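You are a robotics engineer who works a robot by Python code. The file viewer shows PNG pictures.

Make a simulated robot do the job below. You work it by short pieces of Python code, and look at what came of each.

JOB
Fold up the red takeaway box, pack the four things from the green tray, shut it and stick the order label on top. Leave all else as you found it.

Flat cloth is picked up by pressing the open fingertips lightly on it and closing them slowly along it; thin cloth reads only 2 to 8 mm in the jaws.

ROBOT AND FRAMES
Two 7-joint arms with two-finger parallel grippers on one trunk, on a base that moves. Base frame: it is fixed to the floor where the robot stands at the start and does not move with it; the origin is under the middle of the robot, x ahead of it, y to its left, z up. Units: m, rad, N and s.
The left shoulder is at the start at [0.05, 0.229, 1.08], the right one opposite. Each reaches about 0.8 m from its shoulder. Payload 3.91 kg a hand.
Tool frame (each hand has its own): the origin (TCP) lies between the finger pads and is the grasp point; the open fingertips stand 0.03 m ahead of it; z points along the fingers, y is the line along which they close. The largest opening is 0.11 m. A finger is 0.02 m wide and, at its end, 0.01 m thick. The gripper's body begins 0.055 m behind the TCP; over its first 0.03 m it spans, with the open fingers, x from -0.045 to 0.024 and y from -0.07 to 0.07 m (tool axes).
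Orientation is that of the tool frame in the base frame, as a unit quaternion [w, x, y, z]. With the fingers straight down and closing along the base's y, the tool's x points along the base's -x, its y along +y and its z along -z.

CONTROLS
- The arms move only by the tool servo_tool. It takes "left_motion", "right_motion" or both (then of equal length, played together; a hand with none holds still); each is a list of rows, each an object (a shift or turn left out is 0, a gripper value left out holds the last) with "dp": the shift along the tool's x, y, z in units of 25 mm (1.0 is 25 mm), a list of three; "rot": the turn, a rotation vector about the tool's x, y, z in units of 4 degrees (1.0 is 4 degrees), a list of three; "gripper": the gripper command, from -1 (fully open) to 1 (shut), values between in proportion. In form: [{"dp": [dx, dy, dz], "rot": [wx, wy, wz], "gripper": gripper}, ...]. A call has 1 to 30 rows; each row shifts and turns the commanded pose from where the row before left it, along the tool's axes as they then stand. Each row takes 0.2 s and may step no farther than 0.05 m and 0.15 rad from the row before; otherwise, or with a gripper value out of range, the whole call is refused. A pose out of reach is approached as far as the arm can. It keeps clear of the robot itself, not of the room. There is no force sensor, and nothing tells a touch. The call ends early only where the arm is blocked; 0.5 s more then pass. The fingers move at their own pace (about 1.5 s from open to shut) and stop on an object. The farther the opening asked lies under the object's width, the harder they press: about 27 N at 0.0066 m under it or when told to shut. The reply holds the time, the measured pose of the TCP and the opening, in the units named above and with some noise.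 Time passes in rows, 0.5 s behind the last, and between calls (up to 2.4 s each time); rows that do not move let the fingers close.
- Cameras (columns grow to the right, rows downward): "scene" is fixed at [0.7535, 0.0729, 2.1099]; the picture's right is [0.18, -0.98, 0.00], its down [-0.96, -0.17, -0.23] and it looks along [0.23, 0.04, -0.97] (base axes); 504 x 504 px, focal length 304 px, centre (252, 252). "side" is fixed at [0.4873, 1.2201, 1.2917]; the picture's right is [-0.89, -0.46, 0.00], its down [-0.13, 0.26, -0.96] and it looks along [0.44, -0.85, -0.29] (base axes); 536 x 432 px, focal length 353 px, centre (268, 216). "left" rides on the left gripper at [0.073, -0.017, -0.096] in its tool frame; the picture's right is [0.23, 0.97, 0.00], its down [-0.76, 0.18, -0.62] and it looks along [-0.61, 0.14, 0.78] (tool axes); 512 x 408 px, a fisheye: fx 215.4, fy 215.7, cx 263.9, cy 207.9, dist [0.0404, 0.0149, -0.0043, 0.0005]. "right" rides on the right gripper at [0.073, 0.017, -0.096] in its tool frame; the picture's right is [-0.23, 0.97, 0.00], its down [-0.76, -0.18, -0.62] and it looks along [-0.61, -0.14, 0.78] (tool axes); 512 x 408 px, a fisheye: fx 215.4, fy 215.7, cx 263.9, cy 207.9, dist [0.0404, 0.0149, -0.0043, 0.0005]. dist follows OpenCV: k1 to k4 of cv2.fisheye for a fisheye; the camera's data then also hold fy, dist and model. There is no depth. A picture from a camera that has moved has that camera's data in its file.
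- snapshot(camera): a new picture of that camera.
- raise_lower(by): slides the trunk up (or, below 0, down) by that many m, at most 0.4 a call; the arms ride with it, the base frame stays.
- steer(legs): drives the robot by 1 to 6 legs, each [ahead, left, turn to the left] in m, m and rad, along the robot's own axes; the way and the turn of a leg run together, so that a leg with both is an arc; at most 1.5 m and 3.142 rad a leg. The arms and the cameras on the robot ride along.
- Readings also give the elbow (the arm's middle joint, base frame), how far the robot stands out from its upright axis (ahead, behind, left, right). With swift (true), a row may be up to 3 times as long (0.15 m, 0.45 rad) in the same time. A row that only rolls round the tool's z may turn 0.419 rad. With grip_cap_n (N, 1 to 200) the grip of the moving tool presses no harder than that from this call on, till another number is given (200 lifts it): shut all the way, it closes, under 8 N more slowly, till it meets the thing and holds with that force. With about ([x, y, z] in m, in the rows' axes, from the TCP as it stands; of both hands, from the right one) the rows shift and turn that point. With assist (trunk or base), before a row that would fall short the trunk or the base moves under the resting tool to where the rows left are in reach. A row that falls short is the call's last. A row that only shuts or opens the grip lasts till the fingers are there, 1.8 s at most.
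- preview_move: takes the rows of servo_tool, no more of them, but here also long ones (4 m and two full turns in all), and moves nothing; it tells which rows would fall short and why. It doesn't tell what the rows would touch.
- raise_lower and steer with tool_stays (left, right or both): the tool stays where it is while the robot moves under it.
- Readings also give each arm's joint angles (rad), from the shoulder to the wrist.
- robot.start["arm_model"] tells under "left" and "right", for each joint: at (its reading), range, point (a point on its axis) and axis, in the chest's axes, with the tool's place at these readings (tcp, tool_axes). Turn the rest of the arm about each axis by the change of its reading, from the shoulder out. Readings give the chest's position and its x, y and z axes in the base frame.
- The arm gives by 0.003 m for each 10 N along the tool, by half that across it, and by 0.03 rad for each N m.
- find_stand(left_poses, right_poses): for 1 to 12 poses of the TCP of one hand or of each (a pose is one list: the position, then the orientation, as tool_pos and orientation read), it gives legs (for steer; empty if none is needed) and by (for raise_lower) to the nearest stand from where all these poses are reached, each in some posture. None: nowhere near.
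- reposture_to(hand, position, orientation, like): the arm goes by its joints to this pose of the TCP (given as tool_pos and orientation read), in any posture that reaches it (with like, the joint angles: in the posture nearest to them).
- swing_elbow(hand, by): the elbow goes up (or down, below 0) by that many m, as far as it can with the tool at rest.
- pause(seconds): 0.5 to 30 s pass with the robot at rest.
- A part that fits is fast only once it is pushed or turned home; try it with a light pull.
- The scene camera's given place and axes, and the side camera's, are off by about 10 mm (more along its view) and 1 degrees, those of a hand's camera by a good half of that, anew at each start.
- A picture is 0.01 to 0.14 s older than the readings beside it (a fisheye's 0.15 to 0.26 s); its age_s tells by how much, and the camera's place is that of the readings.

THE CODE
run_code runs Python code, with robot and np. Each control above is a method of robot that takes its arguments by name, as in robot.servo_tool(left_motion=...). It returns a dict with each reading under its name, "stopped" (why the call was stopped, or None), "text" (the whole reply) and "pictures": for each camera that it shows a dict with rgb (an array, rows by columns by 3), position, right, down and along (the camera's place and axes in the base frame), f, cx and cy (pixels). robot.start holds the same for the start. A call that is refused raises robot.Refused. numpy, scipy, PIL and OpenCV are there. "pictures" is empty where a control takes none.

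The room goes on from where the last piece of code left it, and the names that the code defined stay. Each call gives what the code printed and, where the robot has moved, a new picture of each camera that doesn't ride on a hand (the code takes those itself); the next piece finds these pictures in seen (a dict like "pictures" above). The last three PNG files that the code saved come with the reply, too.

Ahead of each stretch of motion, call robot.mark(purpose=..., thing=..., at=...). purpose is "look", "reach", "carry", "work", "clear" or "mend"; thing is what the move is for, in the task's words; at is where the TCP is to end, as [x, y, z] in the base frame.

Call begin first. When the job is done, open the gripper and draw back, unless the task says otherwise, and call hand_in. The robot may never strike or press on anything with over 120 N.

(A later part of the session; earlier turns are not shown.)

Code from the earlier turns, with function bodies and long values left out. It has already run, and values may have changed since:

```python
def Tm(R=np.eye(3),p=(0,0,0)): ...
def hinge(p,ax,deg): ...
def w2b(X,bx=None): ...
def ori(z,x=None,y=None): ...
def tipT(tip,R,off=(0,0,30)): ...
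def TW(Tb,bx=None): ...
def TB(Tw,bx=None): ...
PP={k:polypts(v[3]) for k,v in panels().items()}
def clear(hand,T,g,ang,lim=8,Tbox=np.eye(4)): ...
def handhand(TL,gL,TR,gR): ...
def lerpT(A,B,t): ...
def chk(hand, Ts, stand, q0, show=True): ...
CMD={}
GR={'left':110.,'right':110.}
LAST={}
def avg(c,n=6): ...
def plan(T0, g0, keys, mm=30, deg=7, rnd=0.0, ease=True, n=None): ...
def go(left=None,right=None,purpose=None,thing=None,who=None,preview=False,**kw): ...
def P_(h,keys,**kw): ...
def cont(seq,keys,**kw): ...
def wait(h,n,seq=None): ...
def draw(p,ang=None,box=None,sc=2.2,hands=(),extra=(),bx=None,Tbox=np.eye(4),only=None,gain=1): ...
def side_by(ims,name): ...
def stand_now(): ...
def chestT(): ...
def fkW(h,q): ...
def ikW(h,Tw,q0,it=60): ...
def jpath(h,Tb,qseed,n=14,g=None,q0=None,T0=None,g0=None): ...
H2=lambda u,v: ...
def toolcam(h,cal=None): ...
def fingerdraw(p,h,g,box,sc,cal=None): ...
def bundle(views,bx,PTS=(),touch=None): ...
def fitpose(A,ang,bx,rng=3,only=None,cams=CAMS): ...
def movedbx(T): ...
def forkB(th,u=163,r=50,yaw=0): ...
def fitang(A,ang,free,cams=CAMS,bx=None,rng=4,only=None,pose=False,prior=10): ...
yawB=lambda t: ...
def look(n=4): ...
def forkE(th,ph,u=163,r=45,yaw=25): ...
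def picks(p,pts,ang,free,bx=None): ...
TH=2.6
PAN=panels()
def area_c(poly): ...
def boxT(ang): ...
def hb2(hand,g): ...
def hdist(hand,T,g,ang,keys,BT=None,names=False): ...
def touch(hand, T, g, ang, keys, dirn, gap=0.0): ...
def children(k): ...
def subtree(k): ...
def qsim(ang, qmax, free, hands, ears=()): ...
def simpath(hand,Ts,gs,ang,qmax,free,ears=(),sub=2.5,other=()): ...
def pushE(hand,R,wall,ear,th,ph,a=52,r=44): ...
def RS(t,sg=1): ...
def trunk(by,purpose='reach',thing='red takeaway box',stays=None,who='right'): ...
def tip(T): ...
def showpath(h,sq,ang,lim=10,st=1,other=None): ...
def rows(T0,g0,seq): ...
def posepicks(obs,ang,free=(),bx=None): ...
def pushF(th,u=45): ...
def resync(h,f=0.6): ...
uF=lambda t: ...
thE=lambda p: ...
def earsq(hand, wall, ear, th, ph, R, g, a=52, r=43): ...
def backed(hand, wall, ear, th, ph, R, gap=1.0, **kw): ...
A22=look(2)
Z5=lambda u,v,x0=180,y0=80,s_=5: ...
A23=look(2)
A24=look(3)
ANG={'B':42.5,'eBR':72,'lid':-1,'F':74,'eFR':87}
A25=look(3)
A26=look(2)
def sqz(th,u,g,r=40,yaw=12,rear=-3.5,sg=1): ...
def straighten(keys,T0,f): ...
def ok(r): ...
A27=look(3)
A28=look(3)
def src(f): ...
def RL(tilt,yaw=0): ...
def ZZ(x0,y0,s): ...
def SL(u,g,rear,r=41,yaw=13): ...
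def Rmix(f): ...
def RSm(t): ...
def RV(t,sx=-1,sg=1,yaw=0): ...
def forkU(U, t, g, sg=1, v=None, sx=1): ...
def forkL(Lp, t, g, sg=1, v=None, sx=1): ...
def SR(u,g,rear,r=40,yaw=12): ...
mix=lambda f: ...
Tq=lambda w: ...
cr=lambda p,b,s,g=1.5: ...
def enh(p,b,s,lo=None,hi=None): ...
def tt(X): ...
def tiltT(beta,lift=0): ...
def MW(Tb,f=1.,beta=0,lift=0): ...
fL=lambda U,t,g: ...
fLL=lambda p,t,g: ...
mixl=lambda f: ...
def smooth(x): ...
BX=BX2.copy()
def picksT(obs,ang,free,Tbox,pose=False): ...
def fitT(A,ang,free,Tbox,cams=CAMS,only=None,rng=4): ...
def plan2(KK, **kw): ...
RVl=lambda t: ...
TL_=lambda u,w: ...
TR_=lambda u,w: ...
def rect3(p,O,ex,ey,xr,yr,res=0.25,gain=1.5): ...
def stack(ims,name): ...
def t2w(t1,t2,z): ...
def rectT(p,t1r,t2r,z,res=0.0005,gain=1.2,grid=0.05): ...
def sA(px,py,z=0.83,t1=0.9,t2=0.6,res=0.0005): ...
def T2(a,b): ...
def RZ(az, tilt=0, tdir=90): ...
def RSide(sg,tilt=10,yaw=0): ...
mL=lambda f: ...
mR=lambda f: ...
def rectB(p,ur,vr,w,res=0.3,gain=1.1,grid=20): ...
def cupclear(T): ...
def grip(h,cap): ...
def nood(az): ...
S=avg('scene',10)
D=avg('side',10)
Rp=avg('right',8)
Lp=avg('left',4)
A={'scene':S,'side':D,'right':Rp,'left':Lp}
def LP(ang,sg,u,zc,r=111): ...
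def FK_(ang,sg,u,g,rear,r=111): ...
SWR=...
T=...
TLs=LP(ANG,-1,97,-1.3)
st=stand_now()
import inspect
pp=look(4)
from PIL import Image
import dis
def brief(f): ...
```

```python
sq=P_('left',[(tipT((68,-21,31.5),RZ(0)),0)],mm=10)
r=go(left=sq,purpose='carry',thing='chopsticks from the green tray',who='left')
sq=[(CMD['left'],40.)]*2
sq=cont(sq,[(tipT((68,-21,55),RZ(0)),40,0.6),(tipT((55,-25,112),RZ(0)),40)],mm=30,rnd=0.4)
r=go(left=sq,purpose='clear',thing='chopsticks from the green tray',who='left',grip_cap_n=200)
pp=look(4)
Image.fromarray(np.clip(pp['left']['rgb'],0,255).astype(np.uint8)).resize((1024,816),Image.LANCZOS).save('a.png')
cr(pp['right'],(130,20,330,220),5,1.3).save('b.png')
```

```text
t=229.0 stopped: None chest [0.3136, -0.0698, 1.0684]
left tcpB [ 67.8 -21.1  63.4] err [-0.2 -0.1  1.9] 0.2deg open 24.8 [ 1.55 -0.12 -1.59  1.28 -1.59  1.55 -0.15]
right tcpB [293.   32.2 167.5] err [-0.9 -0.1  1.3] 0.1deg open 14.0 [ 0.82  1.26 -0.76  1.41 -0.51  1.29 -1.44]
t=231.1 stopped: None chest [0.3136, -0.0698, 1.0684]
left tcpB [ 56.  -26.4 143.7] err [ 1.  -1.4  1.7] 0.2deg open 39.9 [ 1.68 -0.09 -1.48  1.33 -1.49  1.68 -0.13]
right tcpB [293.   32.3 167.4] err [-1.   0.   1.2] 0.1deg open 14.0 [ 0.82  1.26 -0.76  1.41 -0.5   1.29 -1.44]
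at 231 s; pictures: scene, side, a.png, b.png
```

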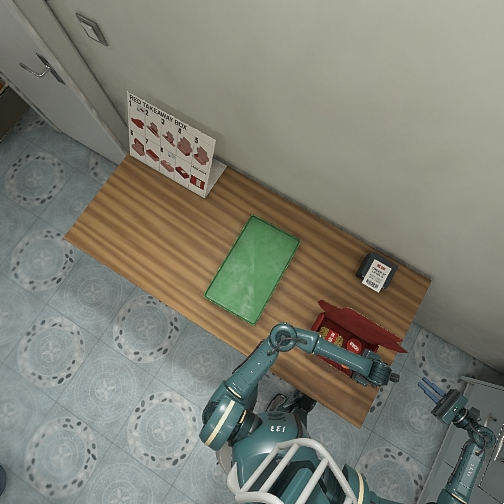

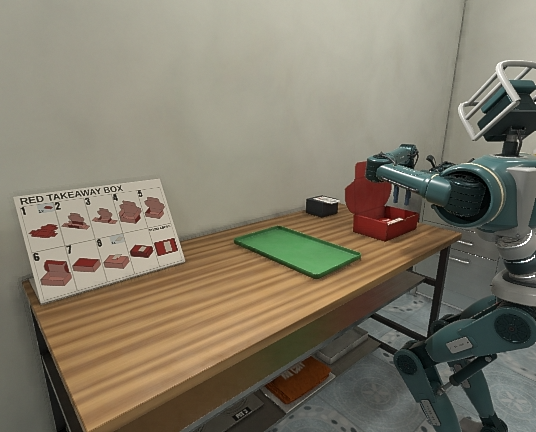

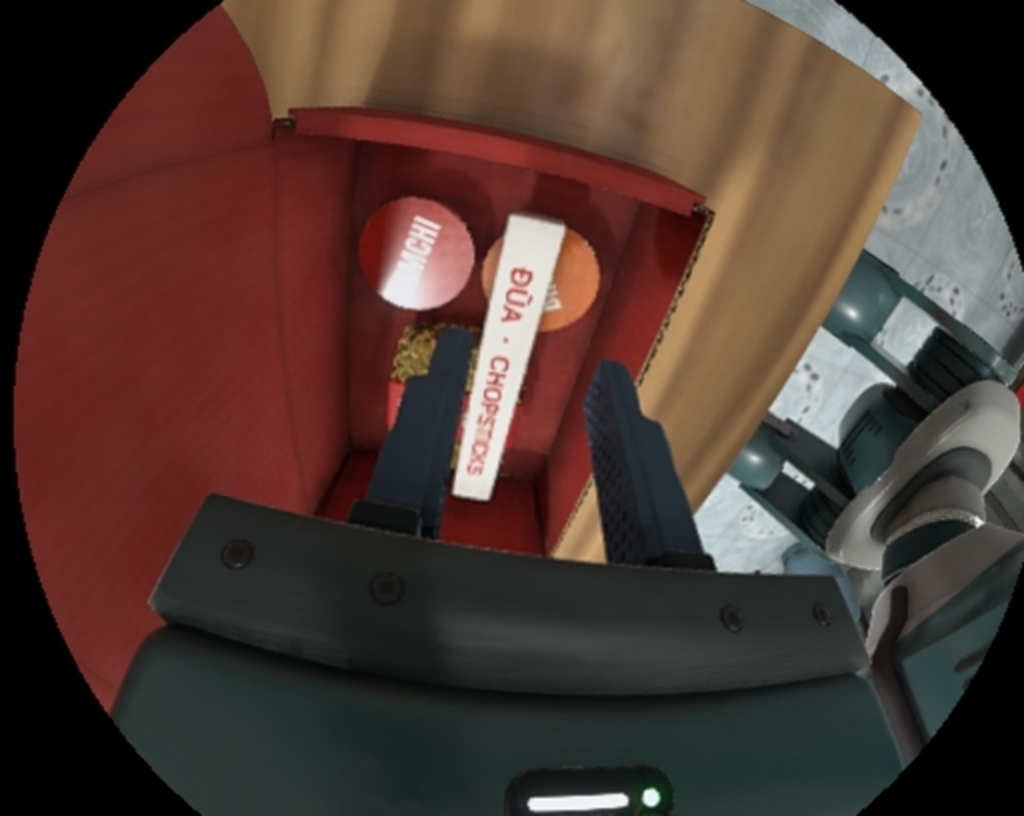

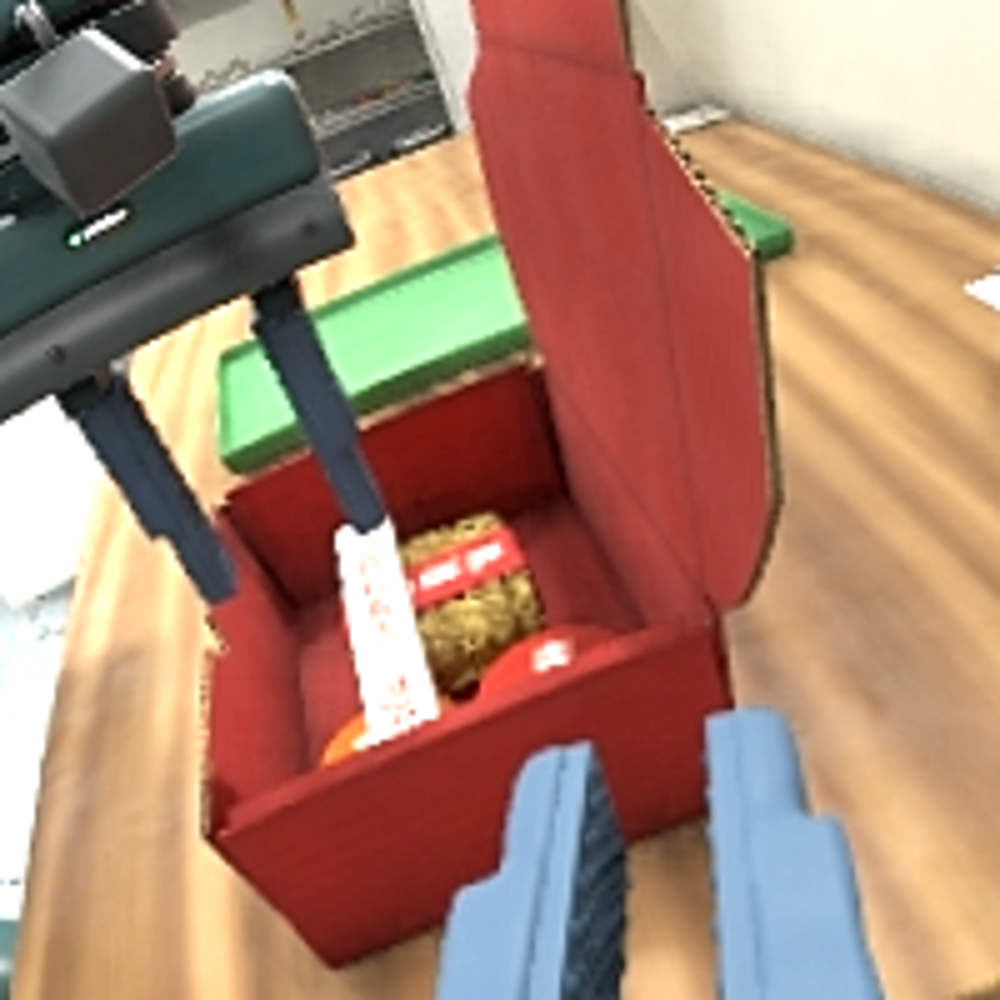

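```python
rectB(pp['left'],(-130,130),(-90,90),36,res=0.3).save('a.png')
a2=fitang(pp,ANG,['B','lid','dL','dR','tuck','F'],cams=['scene','side','left','right'])
a3=fitang(pp,a2,['B','lid','dL','dR','tuck','F'],pose=True)
draw(pp['right'],a2,(130,0,380,250),4).save('b.png')
print(TH)
```

```text
fit [150, 163, 195, 200] rms 1.34 {'B': 83.8, 'eBR': 90, 'lid': -0.5, 'F': 87.4, 'eFR': 90, 'eFL': 90, 'eBL': 90, 'oR': 90, 'sR': 80, 'iR': 100, 'oL': 90, 'sL': 77, 'iL': 103, 'tuck': 2.0, 'dL': -3.5, 'dR': 0.5} 
fit [142, 163, 200, 195] rms 1.29 {'B': 85.7, 'eBR': 90, 'lid': -2.3, 'F': 85.3, 'eFR': 90, 'eFL': 90, 'eBL': 90, 'oR': 90, 'sR': 80, 'iR': 100, 'oL': 90, 'sL': 77, 'iL': 103, 'tuck': 1.7, 'dL': -3.0, 'dR': -0.3} shift [0.6 2.2 0. ] turn -0.2
2.6
at 231 s; pictures: a.png, b.png
```

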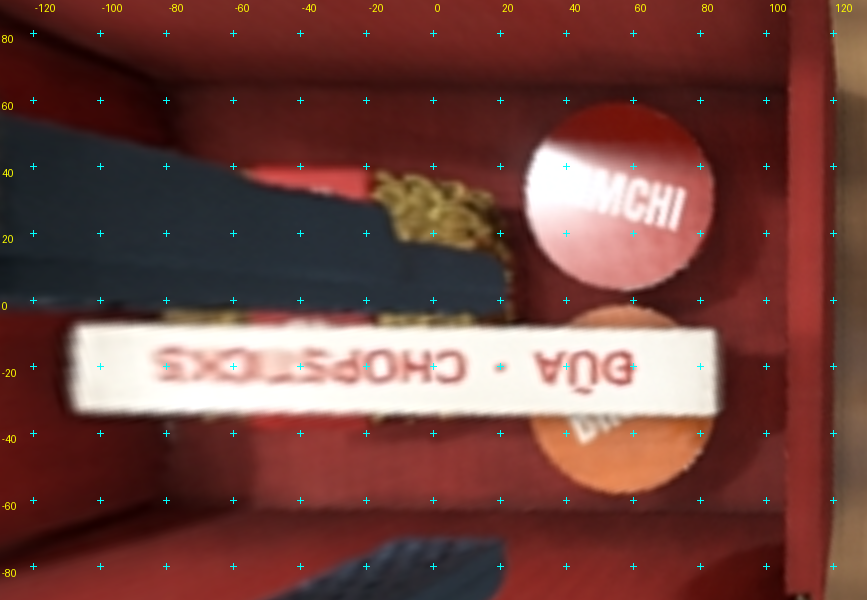

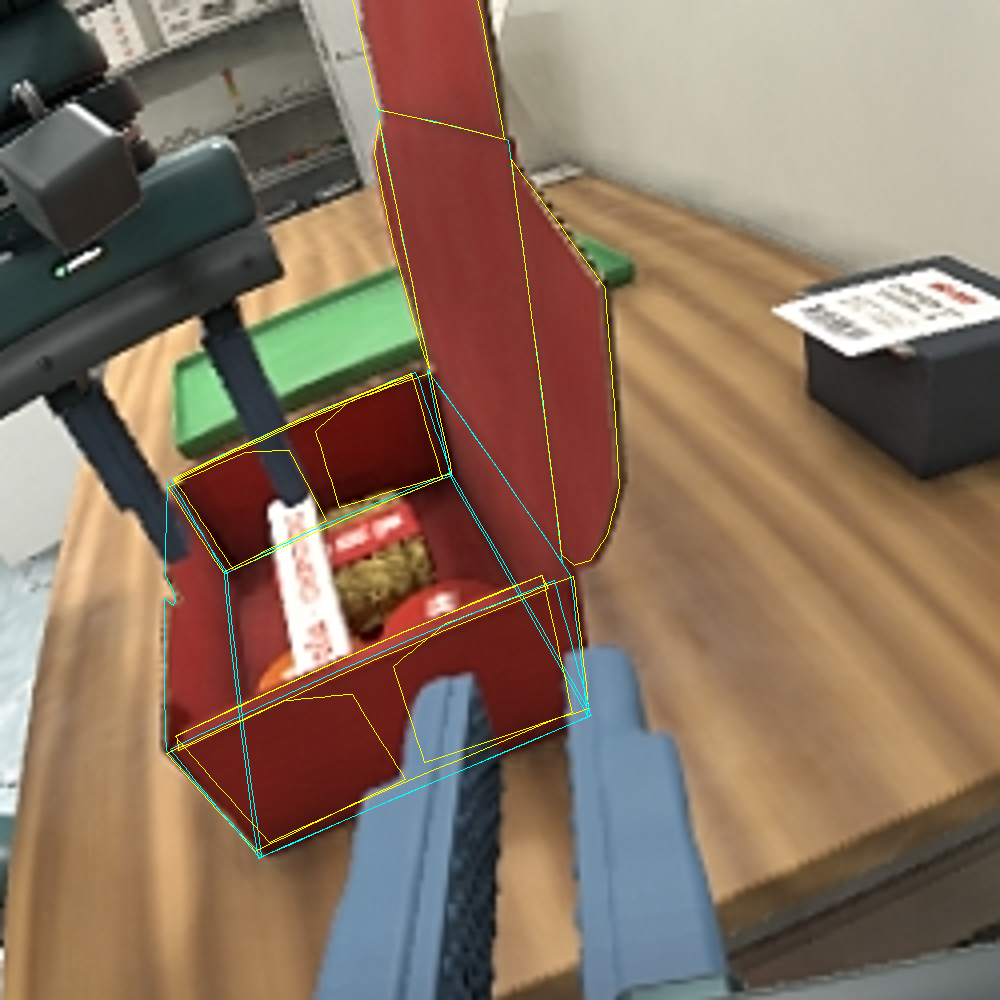

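```python
print(np.round(hinge((0,0,0),(1,0,0),90),2)); print(np.round(boxT(ANG)['lid'],2))
TLp=LP(ANG,-1,97,-1.3); print(np.round(TLp,2),tip(TLp))
RLs=TLp[:3,:3]
def slerpR(A,B,t): return lerpT(Tm(A,np.zeros(3)),Tm(B,np.zeros(3)),t)[:3,:3]
kL=[(tipT((-110,-5,160),slerpR(RZ(0),RLs,0.55)),30),(LP(ANG,-1,196,45),26),(LP(ANG,-1,198,-1.3),26,0.7),(LP(ANG,-1,186,-1.3),26,0.5)]
sqL=P_('left',kL,mm=35,deg=8,rnd=0.5)
showpath('left',sqL,ANG,lim=25)
kR=[(FK_(ANG,1,212,12,-32),12),(FK_(ANG,1,190,12,-35),12,0.6)]
sqR=P_('right',kR,mm=20,deg=5,rnd=0.5)
showpath('right',sqR,ANG,lim=25)
r=go(left=sqL,right=sqR,preview=True)
st=stand_now() if callable(stand_now) else stand_now
print(st)
o=chk('left',[T for T,g in sqL],st,LAST['r']['left_joints'] if 'left_joints' in LAST['r'] else None)
```

```text
[[ 1.  0.  0.  0.]
 [ 0.  0. -1.  0.]
 [ 0.  1.  0.  0.]
 [ 0.  0.  0.  1.]]
[[  1.     0.     0.     0.  ]
 [  0.     0.11  -0.99  67.08]
 [  0.     0.99   0.11 -77.76]
 [  0.     0.     0.     1.  ]]
[[   0.      0.      1.   -127.  ]
 [   0.11   -0.99    0.     97.84]
 [   0.99    0.11    0.    180.72]
 [   0.      0.      0.      1.  ]] [-97.      97.8388 180.7224]
[ 44. -24. 115.] 39 {} tab 115.5 
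[ 23. -21. 120.] 38 {} tab 119.4 
[ -3. -18. 127.] 36 {} tab 124.6 
[-28. -15. 134.] 35 {} tab 130.3 
[-53. -12. 142.] 33 {} tab 136.6 
[-79.  -9. 150.] 32 {} tab 143.5 
[-104.   -5.  158.] 30 {} tab 150.6 
[-122.    4.  164.] 29 {} tab 155.1 
[-138.   14.  168.] 29 {} tab 158.8 
[-154.   25.  173.] 28 {} tab 161.7 
[-170.   36.  178.] 27 {} tab 152.8 
[-187.   46.  183.] 26 {} tab 144.6 
[-196.   63.  185.] 26 {'dL': 'f-:24'} tab 139.4 
[-197.   87.  182.] 26 {'dL': 'f-:23'} tab 136.8 
[-192.   98.  181.] 26 {'dL': 'f+:21'} tab 135.5 
[-186.   98.  181.] 26 {'dL': 'f+:16'} tab 135.5 
[261.  47. 160.] 14 {} tab 156.3 
[253.  59. 163.] 14 {} tab 157.8 
[243.  74. 166.] 13 {} tab 159.0 
[233.  89. 170.] 13 {} tab 160.8 
[224. 104. 173.] 12 {} tab 163.5 
[214. 118. 177.] 12 {} tab 159.5 
[203. 124. 178.] 12 {} tab 153.0 
[194. 125. 178.] 12 {'dR': 'f-:23'} tab 148.6 
[190. 125. 178.] 12 {'dR': 'f-:20'} tab 146.6 
16 rows; every row is in reach
(0.3136, -0.0698, np.float64(-0.39749890953549993), 1.0684)
Traceback (most recent call last):
  File "code150", line 15, in <module>
    o=chk('left',[T for T,g in sqL],st,LAST['r']['left_joints'] if 'left_joints' in LAST['r'] else None)
  File "code8", line 15, in ik
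    p,r,pts,axs=fk(hand,q,True)
                ~~^^^^^^^^^^^^^
  File "code8", line 8, in fk
    Ri=Rot.from_rotvec(ax*(q[i]-m['at'][i])).as_matrix()
                           ~^^^
IndexError: too many indices for array: array is 0-dimensional, but 1 were indexed
at 231 s; pictures: scene, side
```

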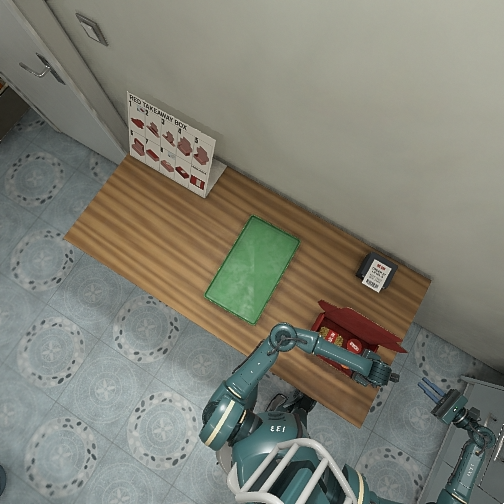

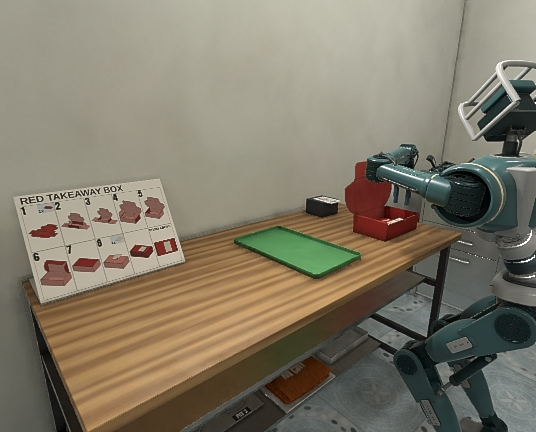

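```python
print([k for k in LAST['r'].keys()])
def Q(h):
    r=LAST['r']; k=[k for k in r if k.startswith(h) and 'joint' in k][0]; return r[k]
st=stand_now()
o=chk('left',[T for T,g in sqL],st,Q('left'))
print()
o=chk('right',[T for T,g in sqR],st,Q('right'))
```

```text
['stopped', 'text', 'time_s', 'left_tool_pos', 'left_orientation', 'left_opening', 'left_joint angles', 'left_elbow', 'right_tool_pos', 'right_orientation', 'right_opening', 'right_joint angles', 'right_elbow', "left joints allow a turn about the tool's z of", 'trunk travel left (down, up)', 'robot x, y, heading', 'stands out', 'chest position', 'chest axes', 'pictures']
[ 1.82 -0.   -1.65  1.41 -1.3   1.47 -0.15] err 0.000 0.00 marg 0.40 j2 elb [0.35 0.21 0.07] wr [ 0.42 -0.08  0.07]
[ 1.82  0.14 -1.65  1.54 -1.28  1.37 -0.16] err 0.000 0.00 marg 0.54 j2 elb [0.35 0.25 0.08] wr [ 0.43 -0.04  0.07]
[ 1.78  0.31 -1.6   1.66 -1.29  1.29 -0.19] err 0.000 0.00 marg 0.71 j2 elb [0.35 0.3  0.06] wr [0.43 0.02 0.07]
[ 1.71  0.47 -1.53  1.76 -1.29  1.23 -0.24] err 0.000 0.00 marg 0.75 j4 elb [0.33 0.35 0.04] wr [0.43 0.07 0.07]
[ 1.64  0.62 -1.46  1.83 -1.27  1.17 -0.32] err 0.000 0.00 marg 0.69 j4 elb [0.31 0.39 0.02] wr [0.43 0.12 0.06]
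[ 1.55  0.75 -1.37  1.87 -1.21  1.12 -0.44] err 0.000 0.00 marg 0.64 j4 elb [ 0.29  0.43 -0.  ] wr [0.44 0.17 0.05]
[ 1.45  0.86 -1.29  1.88 -1.11  1.08 -0.57] err 0.000 0.00 marg 0.63 j4 elb [ 0.26  0.45 -0.02] wr [0.44 0.21 0.04]
[ 1.34  0.93 -1.21  1.85 -1.    1.04 -0.72] err 0.000 0.00 marg 0.66 j4 elb [ 0.25  0.47 -0.04] wr [0.45 0.25 0.02]
[ 1.24  0.97 -1.14  1.8  -0.87  1.02 -0.88] err 0.000 0.00 marg 0.71 j4 elb [ 0.23  0.47 -0.05] wr [0.46 0.28 0.  ]
[ 1.14  0.99 -1.06  1.74 -0.73  1.02 -1.03] err 0.000 0.00 marg 0.77 j4 elb [ 0.22  0.48 -0.07] wr [ 0.47  0.31 -0.02]
[ 1.04  0.99 -0.99  1.67 -0.6   1.04 -1.17] err 0.000 0.00 marg 0.85 j4 elb [ 0.21  0.48 -0.08] wr [ 0.47  0.33 -0.04]
[ 0.96  0.97 -0.92  1.59 -0.47  1.09 -1.29] err 0.000 0.00 marg 0.92 j6 elb [ 0.21  0.48 -0.1 ] wr [ 0.48  0.35 -0.07]
[ 0.94  0.93 -0.89  1.48 -0.43  1.14 -1.34] err 0.000 0.00 marg 0.86 j6 elb [ 0.22  0.47 -0.11] wr [ 0.5   0.36 -0.08]
[ 0.99  0.86 -0.91  1.36 -0.44  1.2  -1.34] err 0.000 0.00 marg 0.81 j6 elb [ 0.24  0.45 -0.11] wr [ 0.52  0.37 -0.08]
[ 1.02  0.82 -0.92  1.31 -0.45  1.21 -1.35] err 0.000 0.00 marg 0.80 j6 elb [ 0.25  0.44 -0.11] wr [ 0.53  0.36 -0.08]
[ 1.02  0.81 -0.93  1.31 -0.46  1.19 -1.35] err 0.000 0.00 marg 0.81 j6 elb [ 0.25  0.44 -0.11] wr [ 0.53  0.36 -0.08]

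[ 0.87  1.22 -0.79  1.37 -0.5   1.33 -1.43] err 0.000 0.00 marg 0.68 j6 elb [ 0.15 -0.52 -0.07] wr [ 0.45 -0.52 -0.05]
[ 0.94  1.15 -0.84  1.28 -0.5   1.38 -1.43] err 0.000 0.00 marg 0.63 j6 elb [ 0.17 -0.51 -0.07] wr [ 0.47 -0.52 -0.06]
[ 1.02  1.06 -0.9   1.17 -0.47  1.45 -1.44] err 0.000 0.00 marg 0.56 j6 elb [ 0.2  -0.49 -0.08] wr [ 0.5  -0.51 -0.06]
[ 1.09  0.98 -0.96  1.04 -0.44  1.51 -1.45] err 0.000 0.00 marg 0.49 j6 elb [ 0.22 -0.48 -0.08] wr [ 0.52 -0.5  -0.07]
[ 1.16  0.88 -1.03  0.89 -0.39  1.59 -1.47] err 0.000 0.00 marg 0.41 j6 elb [ 0.25 -0.46 -0.07] wr [ 0.55 -0.49 -0.08]
[ 1.23  0.78 -1.1   0.72 -0.35  1.68 -1.5 ] err 0.000 0.00 marg 0.32 j6 elb [ 0.27 -0.43 -0.07] wr [ 0.57 -0.48 -0.09]
[ 1.25  0.74 -1.14  0.69 -0.32  1.69 -1.51] err 0.000 0.00 marg 0.32 j6 elb [ 0.28 -0.43 -0.07] wr [ 0.58 -0.47 -0.09]
[ 1.25  0.74 -1.16  0.72 -0.3   1.66 -1.51] err 0.000 0.00 marg 0.35 j6 elb [ 0.28 -0.43 -0.07] wr [ 0.58 -0.46 -0.09]
[ 1.25  0.75 -1.17  0.73 -0.29  1.64 -1.51] err 0.000 0.00 marg 0.36 j6 elb [ 0.28 -0.43 -0.07] wr [ 0.58 -0.46 -0.09]
at 231 s; pictures: none, as the robot has not moved
```

```python
r=go(left=sqL,right=sqR,purpose='reach',thing='red takeaway box lid side flaps',who='left')
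pp=look(4)
draw(pp['left'],ANG,(60,0,460,320),2.5).save('a.png')
draw(pp['right'],ANG,(60,0,460,320),2.5).save('b.png')
rectB(pp['scene'],(-150,150),(-100,120),38,res=0.35).save('c.png')
```

```text
t=234.8 stopped: None chest [0.313, -0.0717, 1.0664]
left tcpB [-215.3   99.   183.2] err [0.7 1.1 2.5] 0.3deg open 26.1 [ 0.93  0.74 -0.74  1.31 -0.61  1.24 -1.25]
right tcpB [219.2 125.4 178.3] err [-0.8  0.   0.7] 0.2deg open 12.2 [ 1.14  0.7  -0.82  0.75 -0.55  1.68 -1.4 ]
at 235 s; pictures: scene, side, a.png, b.png, c.png
```

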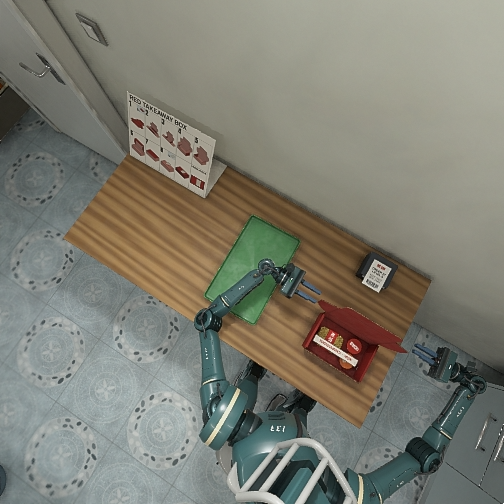

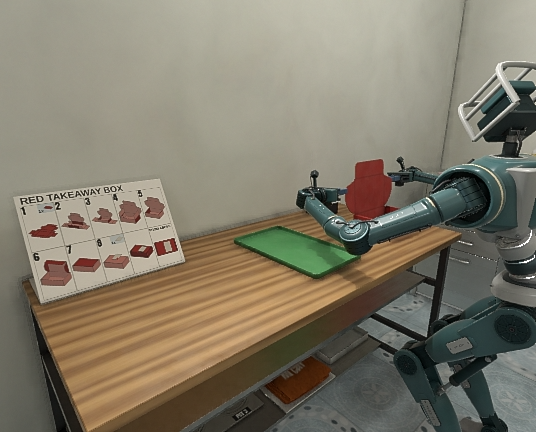

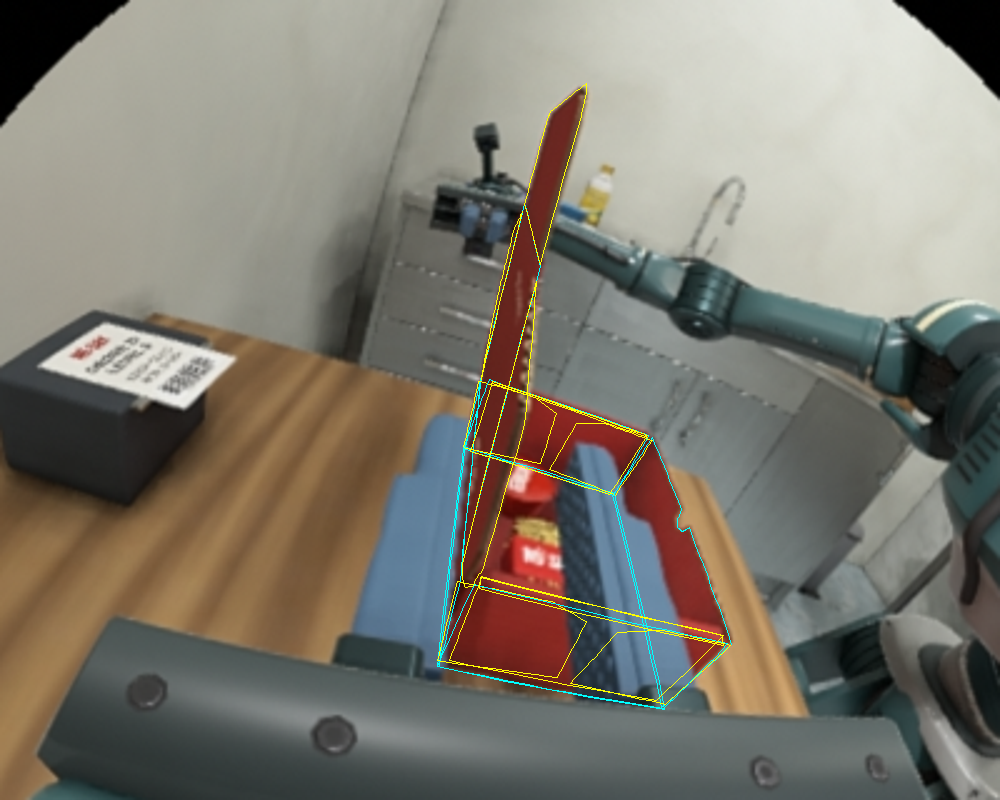

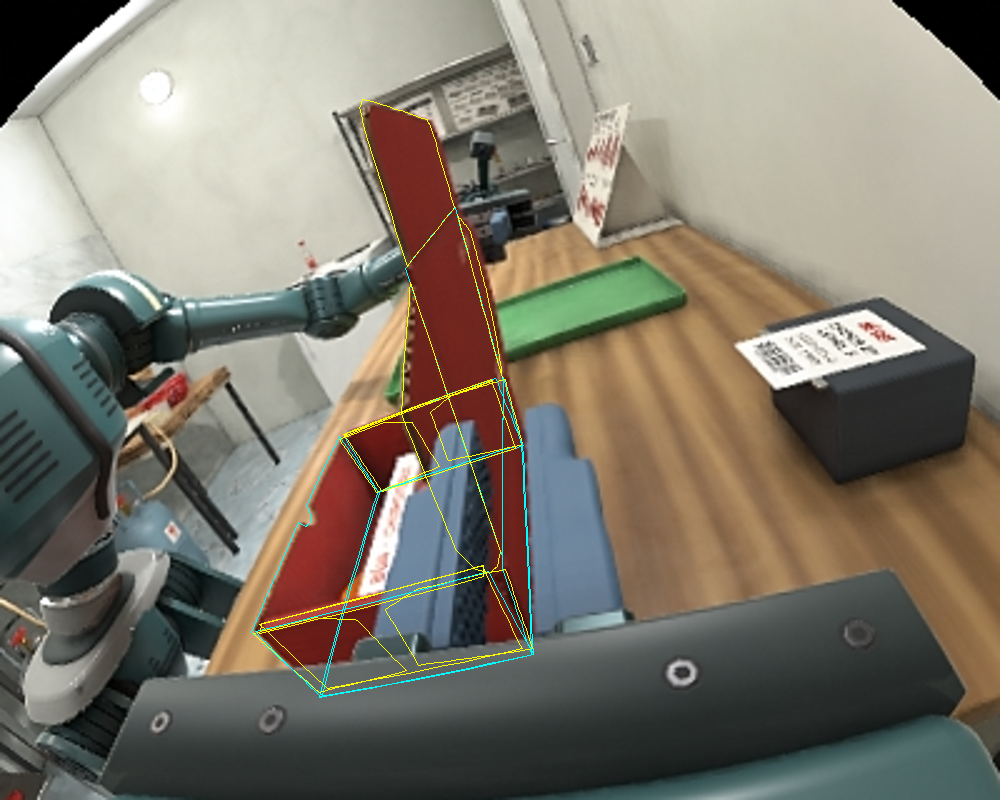

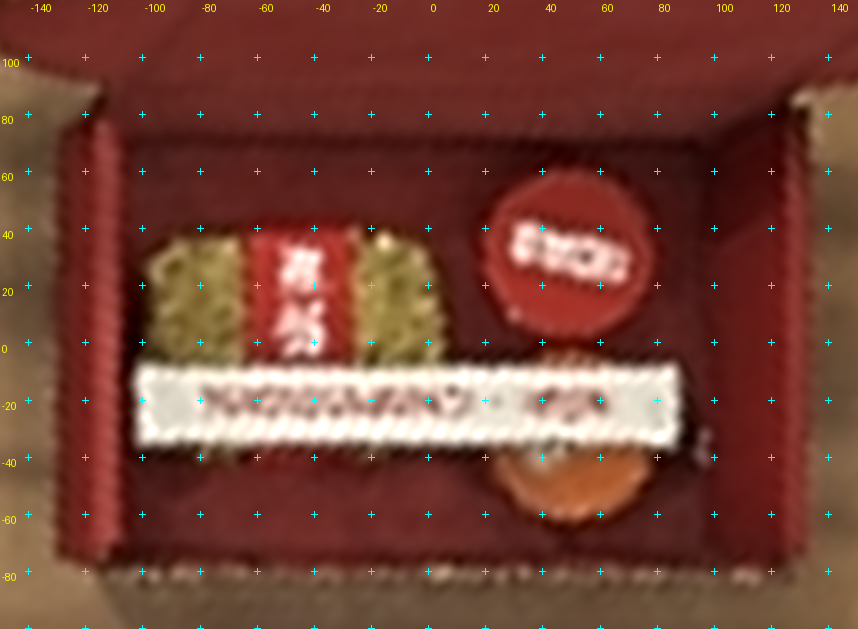

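```python
S_=avg('scene',16)
a=rectB(S_,(60,150),(-90,90),0,res=0.2,gain=2.2)
a.save('a.png')
L_=avg('left',8); R_=avg('right',8)
side_by([cr(L_,(240,145,340,245),6,2.2),cr(R_,(180,145,280,245),6,2.2)],'b.png')
print(np.round(w2b(np.array(S_['position']))))
print(PAN['iR']); print(PAN['base'])
```

```text
[-357.  -87. 1307.]
('sR', (200.5, 0), (0, -1), [(200.5, -74), (272.7, -70.5), (272.7, 70.5), (200.5, 74)])
(None, None, None, [(-120.5, -77.1), (120.5, -77.1), (120.5, 77.1), (-120.5, 77.1)])
at 235 s; pictures: a.png, b.png
```

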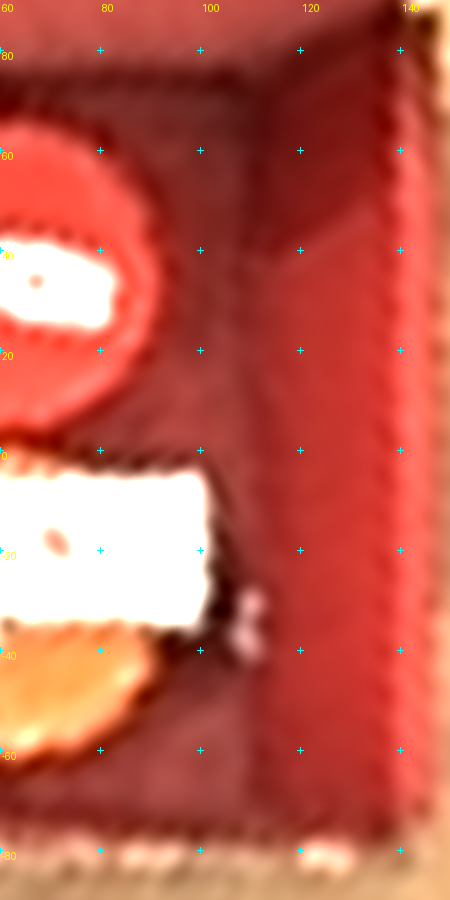

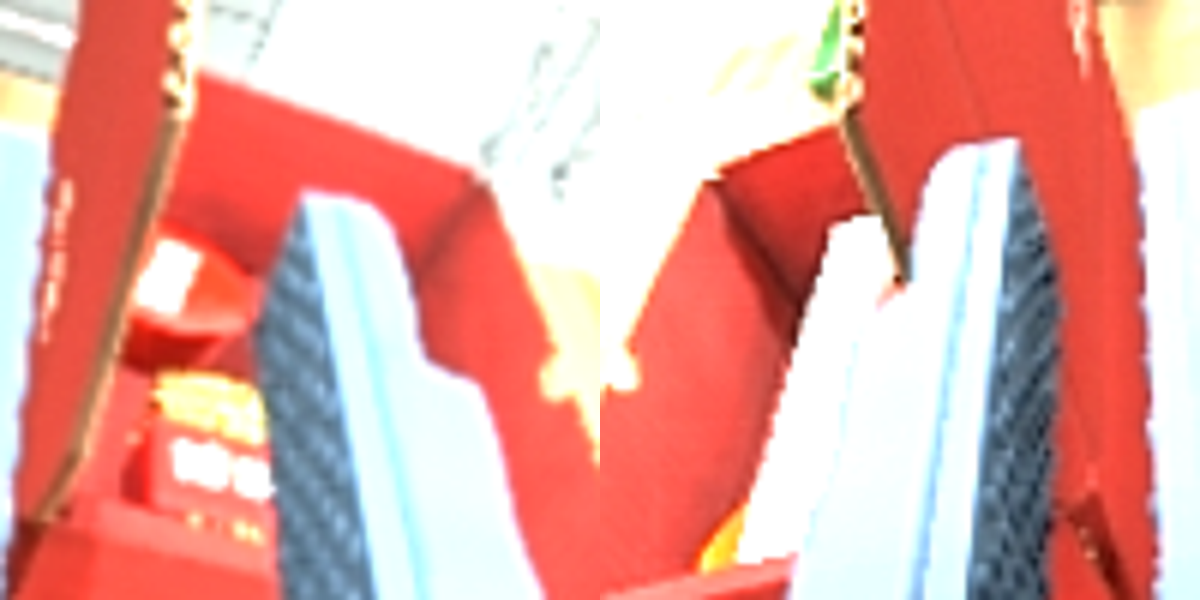

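```python
c=[]
for k,v in list(globals().items()):
    if isinstance(v,dict) and 'scene' in v and isinstance(v['scene'],dict) and 'rgb' in v['scene']: c.append(k)
print(c)
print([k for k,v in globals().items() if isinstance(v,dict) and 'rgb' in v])
```

```text
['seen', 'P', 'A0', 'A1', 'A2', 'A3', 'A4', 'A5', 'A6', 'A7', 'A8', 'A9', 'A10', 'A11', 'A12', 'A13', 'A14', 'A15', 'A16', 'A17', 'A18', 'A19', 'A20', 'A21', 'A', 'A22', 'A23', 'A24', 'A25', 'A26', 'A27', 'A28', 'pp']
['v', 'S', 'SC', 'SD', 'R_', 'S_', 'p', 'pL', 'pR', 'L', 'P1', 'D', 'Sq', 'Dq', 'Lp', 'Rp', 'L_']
at 235 s; pictures: none, as the robot has not moved
```

```python
ims=[rectB(X['scene'],(70,150),(-85,85),0,res=0.35,gain=2.2) for X in [A22,A23,A24,A25,A26,A27,A28,A,pp]]
side_by(ims,'a.png')
for n,X in zip('22 23 24 25 26 27 28 A'.split(),[A22,A23,A24,A25,A26,A27,A28,A]): print(n,np.round(w2b(np.array(X['left']['position']))),np.round(w2b(np.array(X['right']['position']))))
```

```text
22 [  65. -102.  125.] [ 265. -123.  151.]
23 [  65. -102.  125.] [ 264. -121.  149.]
24 [  65. -102.  125.] [ 324. -106.  149.]
25 [ -59. -313.  221.] [ 210. -253.  134.]
26 [  19. -225.  168.] [ 210. -254.  134.]
27 [  20. -226.  168.] [326.  60. 266.]
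28 [  20. -226.  169.] [327.  60. 107.]
A [148.  -6. 161.] [369.  29. 262.]
at 235 s; pictures: none, as the robot has not moved
```

View a.png

```text
The path a.png is not an absolute path, it should start with `/`. Maybe you meant /a.png?
```

```python
W=sum(i.width for i in ims); im=Image.new('RGB',(W,ims[0].height)); x=0
for i in ims: im.paste(i,(x,0)); x+=i.width
im.save('d.png'); print(im.size)
import os; print(os.getcwd(), os.listdir('.')[-10:])
```

```text
(2061, 486)
/workdir/runs/start0 ['c.png', '.shown', 'd.png', 'lib2.py', 'printed.txt', 'left.png', 'pics', 'lib1.py', 'b.png', 'right.png']
at 235 s; pictures: none, as the robot has not moved
```

```python
side_by(ims[1:5],'a.png'); side_by(ims[5:],'b.png')
```

```text
at 235 s; pictures: a.png, b.png
```

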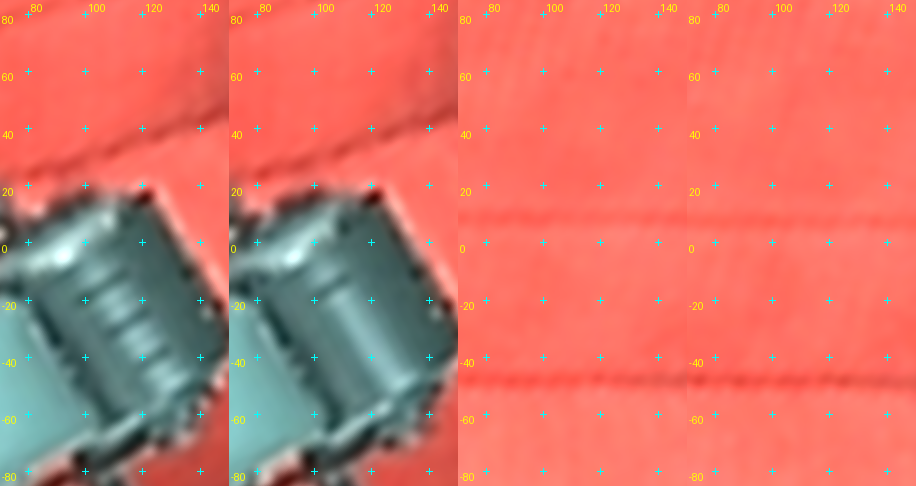

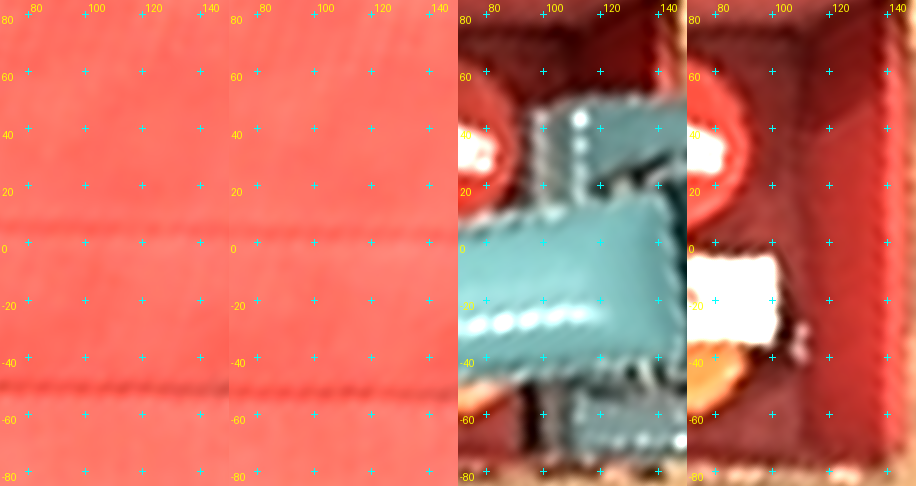

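```python
fl=sorted(os.listdir('pics'),key=lambda f:os.path.getmtime('pics/'+f)); print(len(fl),fl[-40:])
```

```text
3524 ['1503_left.png', '364_side.json', '257_scene.json', '1507_left.json', '1359_scene.json', '298_scene.json', '831_side.png', '1050_scene.png', '608_right.json', '1006_side.png', '1783_scene.json', '1165_left.png', '906_scene.png', '1155_scene.json', '031_right.json', '1309_side.png', '605_left.json', '534_right.json', '792_left.png', '668_side.json', '1545_left.json', '1536_left.png', '1225_left.png', '1074_scene.json', '1624_left.png', '1764_left.png', '1607_left.json', '854_side.json', '1487_left.png', '1054_side.png', '300_side.png', '1003_side.png', '1801_right.png', '1060_left.json', '749_side.json', '933_scene.png', '1492_left.json', '1570_side.png', '1345_left.json', '1469_left.png']
at 235 s; pictures: none, as the robot has not moved
```

```python
sc=sorted([int(f.split('_')[0]) for f in os.listdir('pics') if f.endswith('_scene.png')])
# group consecutive shots
gr=[[sc[0]]]
for n in sc[1:]:
    if n-gr[-1][-1]<=2: gr[-1].append(n)
    else: gr.append([n])
gr=[g for g in gr if len(g)>=4][-24:]
print([(g[0],len(g)) for g in gr])
def ld(g):
    p=dict(S_); p['rgb']=np.mean([np.array(Image.open('pics/%03d_scene.png'%n).convert('RGB'),float) for n in g[-4:]],0); return p
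ims=[rectB(ld(g),(80,150),(-85,85),0,res=0.5,gain=2.2) for g in gr]
W=ims[0].width;H=ims[0].height
im=Image.new('RGB',(W*8,H*3))
for i,x in enumerate(ims): im.paste(x,((i%8)*W,(i//8)*H))
im.save('a.png')
```

```text
[(867, 6), (885, 7), (905, 9), (933, 7), (963, 7), (985, 17), (1045, 7), (1065, 8), (1087, 8), (1111, 11), (1147, 10), (1181, 23), (1264, 30), (1325, 10), (1356, 8), (1391, 10), (1586, 11), (1647, 9), (1664, 8), (1678, 11), (1711, 6), (1731, 6), (1749, 8), (1771, 17)]
at 235 s; pictures: a.png
```

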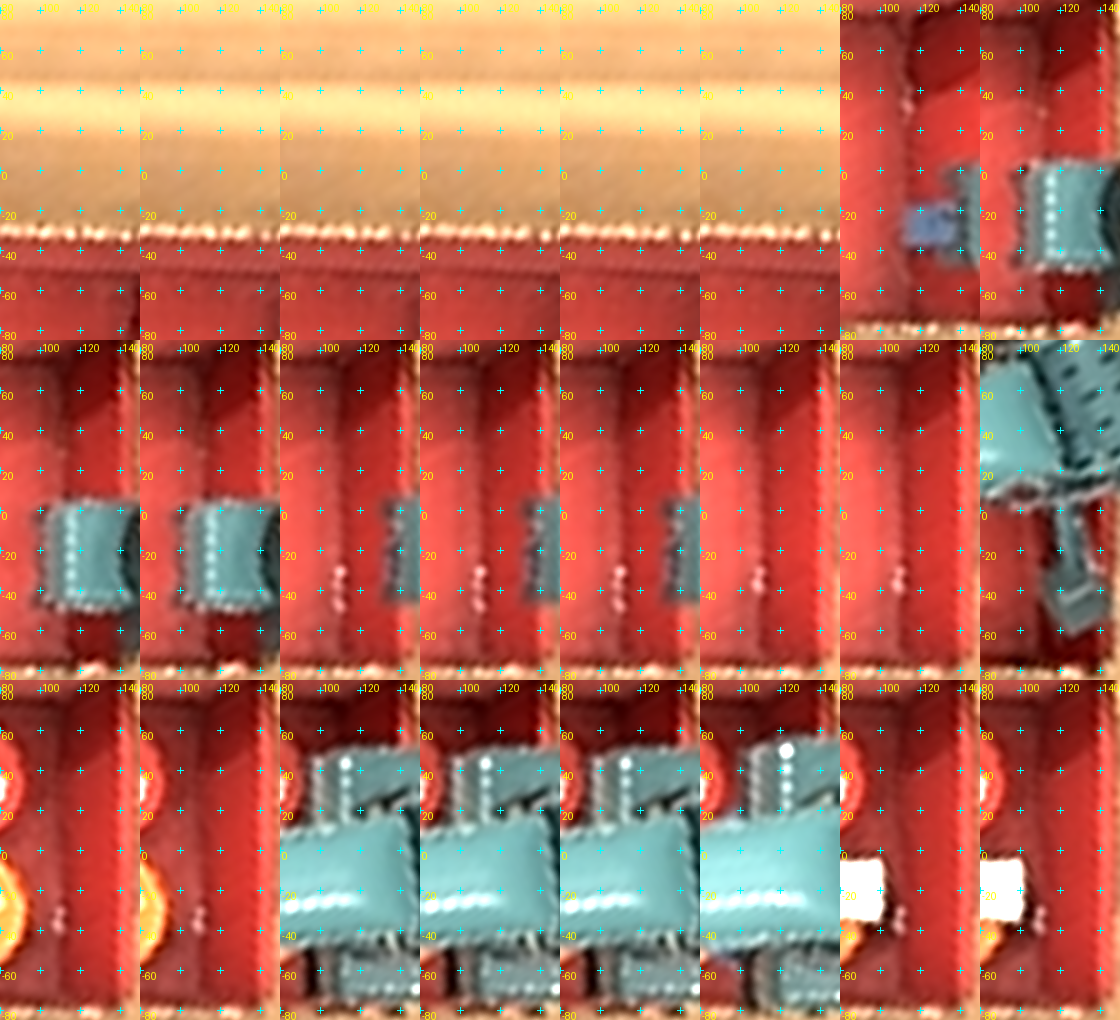

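```python
a2=fitang(pp,ANG,['B','lid','dL','dR','tuck'],cams=['left','right'])
print(tip(LP(a2,-1,97,-1.3)),tip(LP(ANG,-1,97,-1.3)))
sqL=P_('left',[(LP(ANG,-1,150,-0.3,109),26),(LP(ANG,-1,97,-0.3,109),14)],mm=22)
sqL=sqL+[(sqL[-1][0],0.)]
sqR=P_('right',[(FK_(ANG,1,160,12,-35),12)],mm=8)
showpath('left',sqL,ANG); showpath('right',sqR,ANG)
r=go(left=sqL,right=sqR,purpose='reach',thing='red takeaway box lid',who='left')
pp=look(4)
draw(pp['left'],ANG,(60,0,460,320),2.5).save('a.png')
draw(pp['right'],ANG,(60,0,460,320),2.5).save('b.png')
```

```text
fit [280, 190] rms 1.51 {'B': 81.8, 'eBR': 90, 'lid': 2.5, 'F': 86, 'eFR': 90, 'eFL': 90, 'eBL': 90, 'oR': 90, 'sR': 80, 'iR': 100, 'oL': 90, 'sL': 77, 'iL': 103, 'tuck': 0.2, 'dL': -2.7, 'dR': 2.1} 
[-97.      98.4223 180.613 ] [-97.      97.8388 180.7224]
[-177.   98.  180.] 26 {} tab 135.0 
[-160.   97.  179.] 26 {} tab 134.1 
[-141.   97.  179.] 24 {} tab 133.6 
[-121.   97.  179.] 19 {'dL': 'f+:9'} tab 133.6 
[-105.   97.  179.] 16 {'lid': 'f+:8', 'dL': 'f+:8'} tab 133.6 
[-97.  97. 179.] 14 {'lid': 'f+:7', 'dL': 'f+:7'} tab 133.6 
[-97.  97. 179.] 0 {'lid': 'f+:-0', 'dL': 'f+:-0'} tab 133.6 
[187. 125. 178.] 12 {} tab 145.3 
[181. 125. 178.] 12 {} tab 143.0 
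[175. 125. 178.] 12 {} tab 140.7 
[168. 125. 178.] 12 {} tab 138.5 
[163. 125. 178.] 12 {} tab 137.1 
[160. 125. 178.] 12 {} tab 136.4 
t=237.4 stopped: None chest [0.313, -0.0716, 1.0664]
left tcpB [-126.7   95.8  180.5] err [ 0.3 -0.9  1.7] 0.2deg open 2.6 [ 0.95  0.61 -0.8   1.4  -0.71  1.05 -1.19]
right tcpB [190.4 125.6 178.9] err [0.4 0.2 1.3] 0.2deg open 12.2 [ 1.1   0.7  -0.82  0.87 -0.55  1.58 -1.38]
at 238 s; pictures: scene, side, a.png, b.png
```

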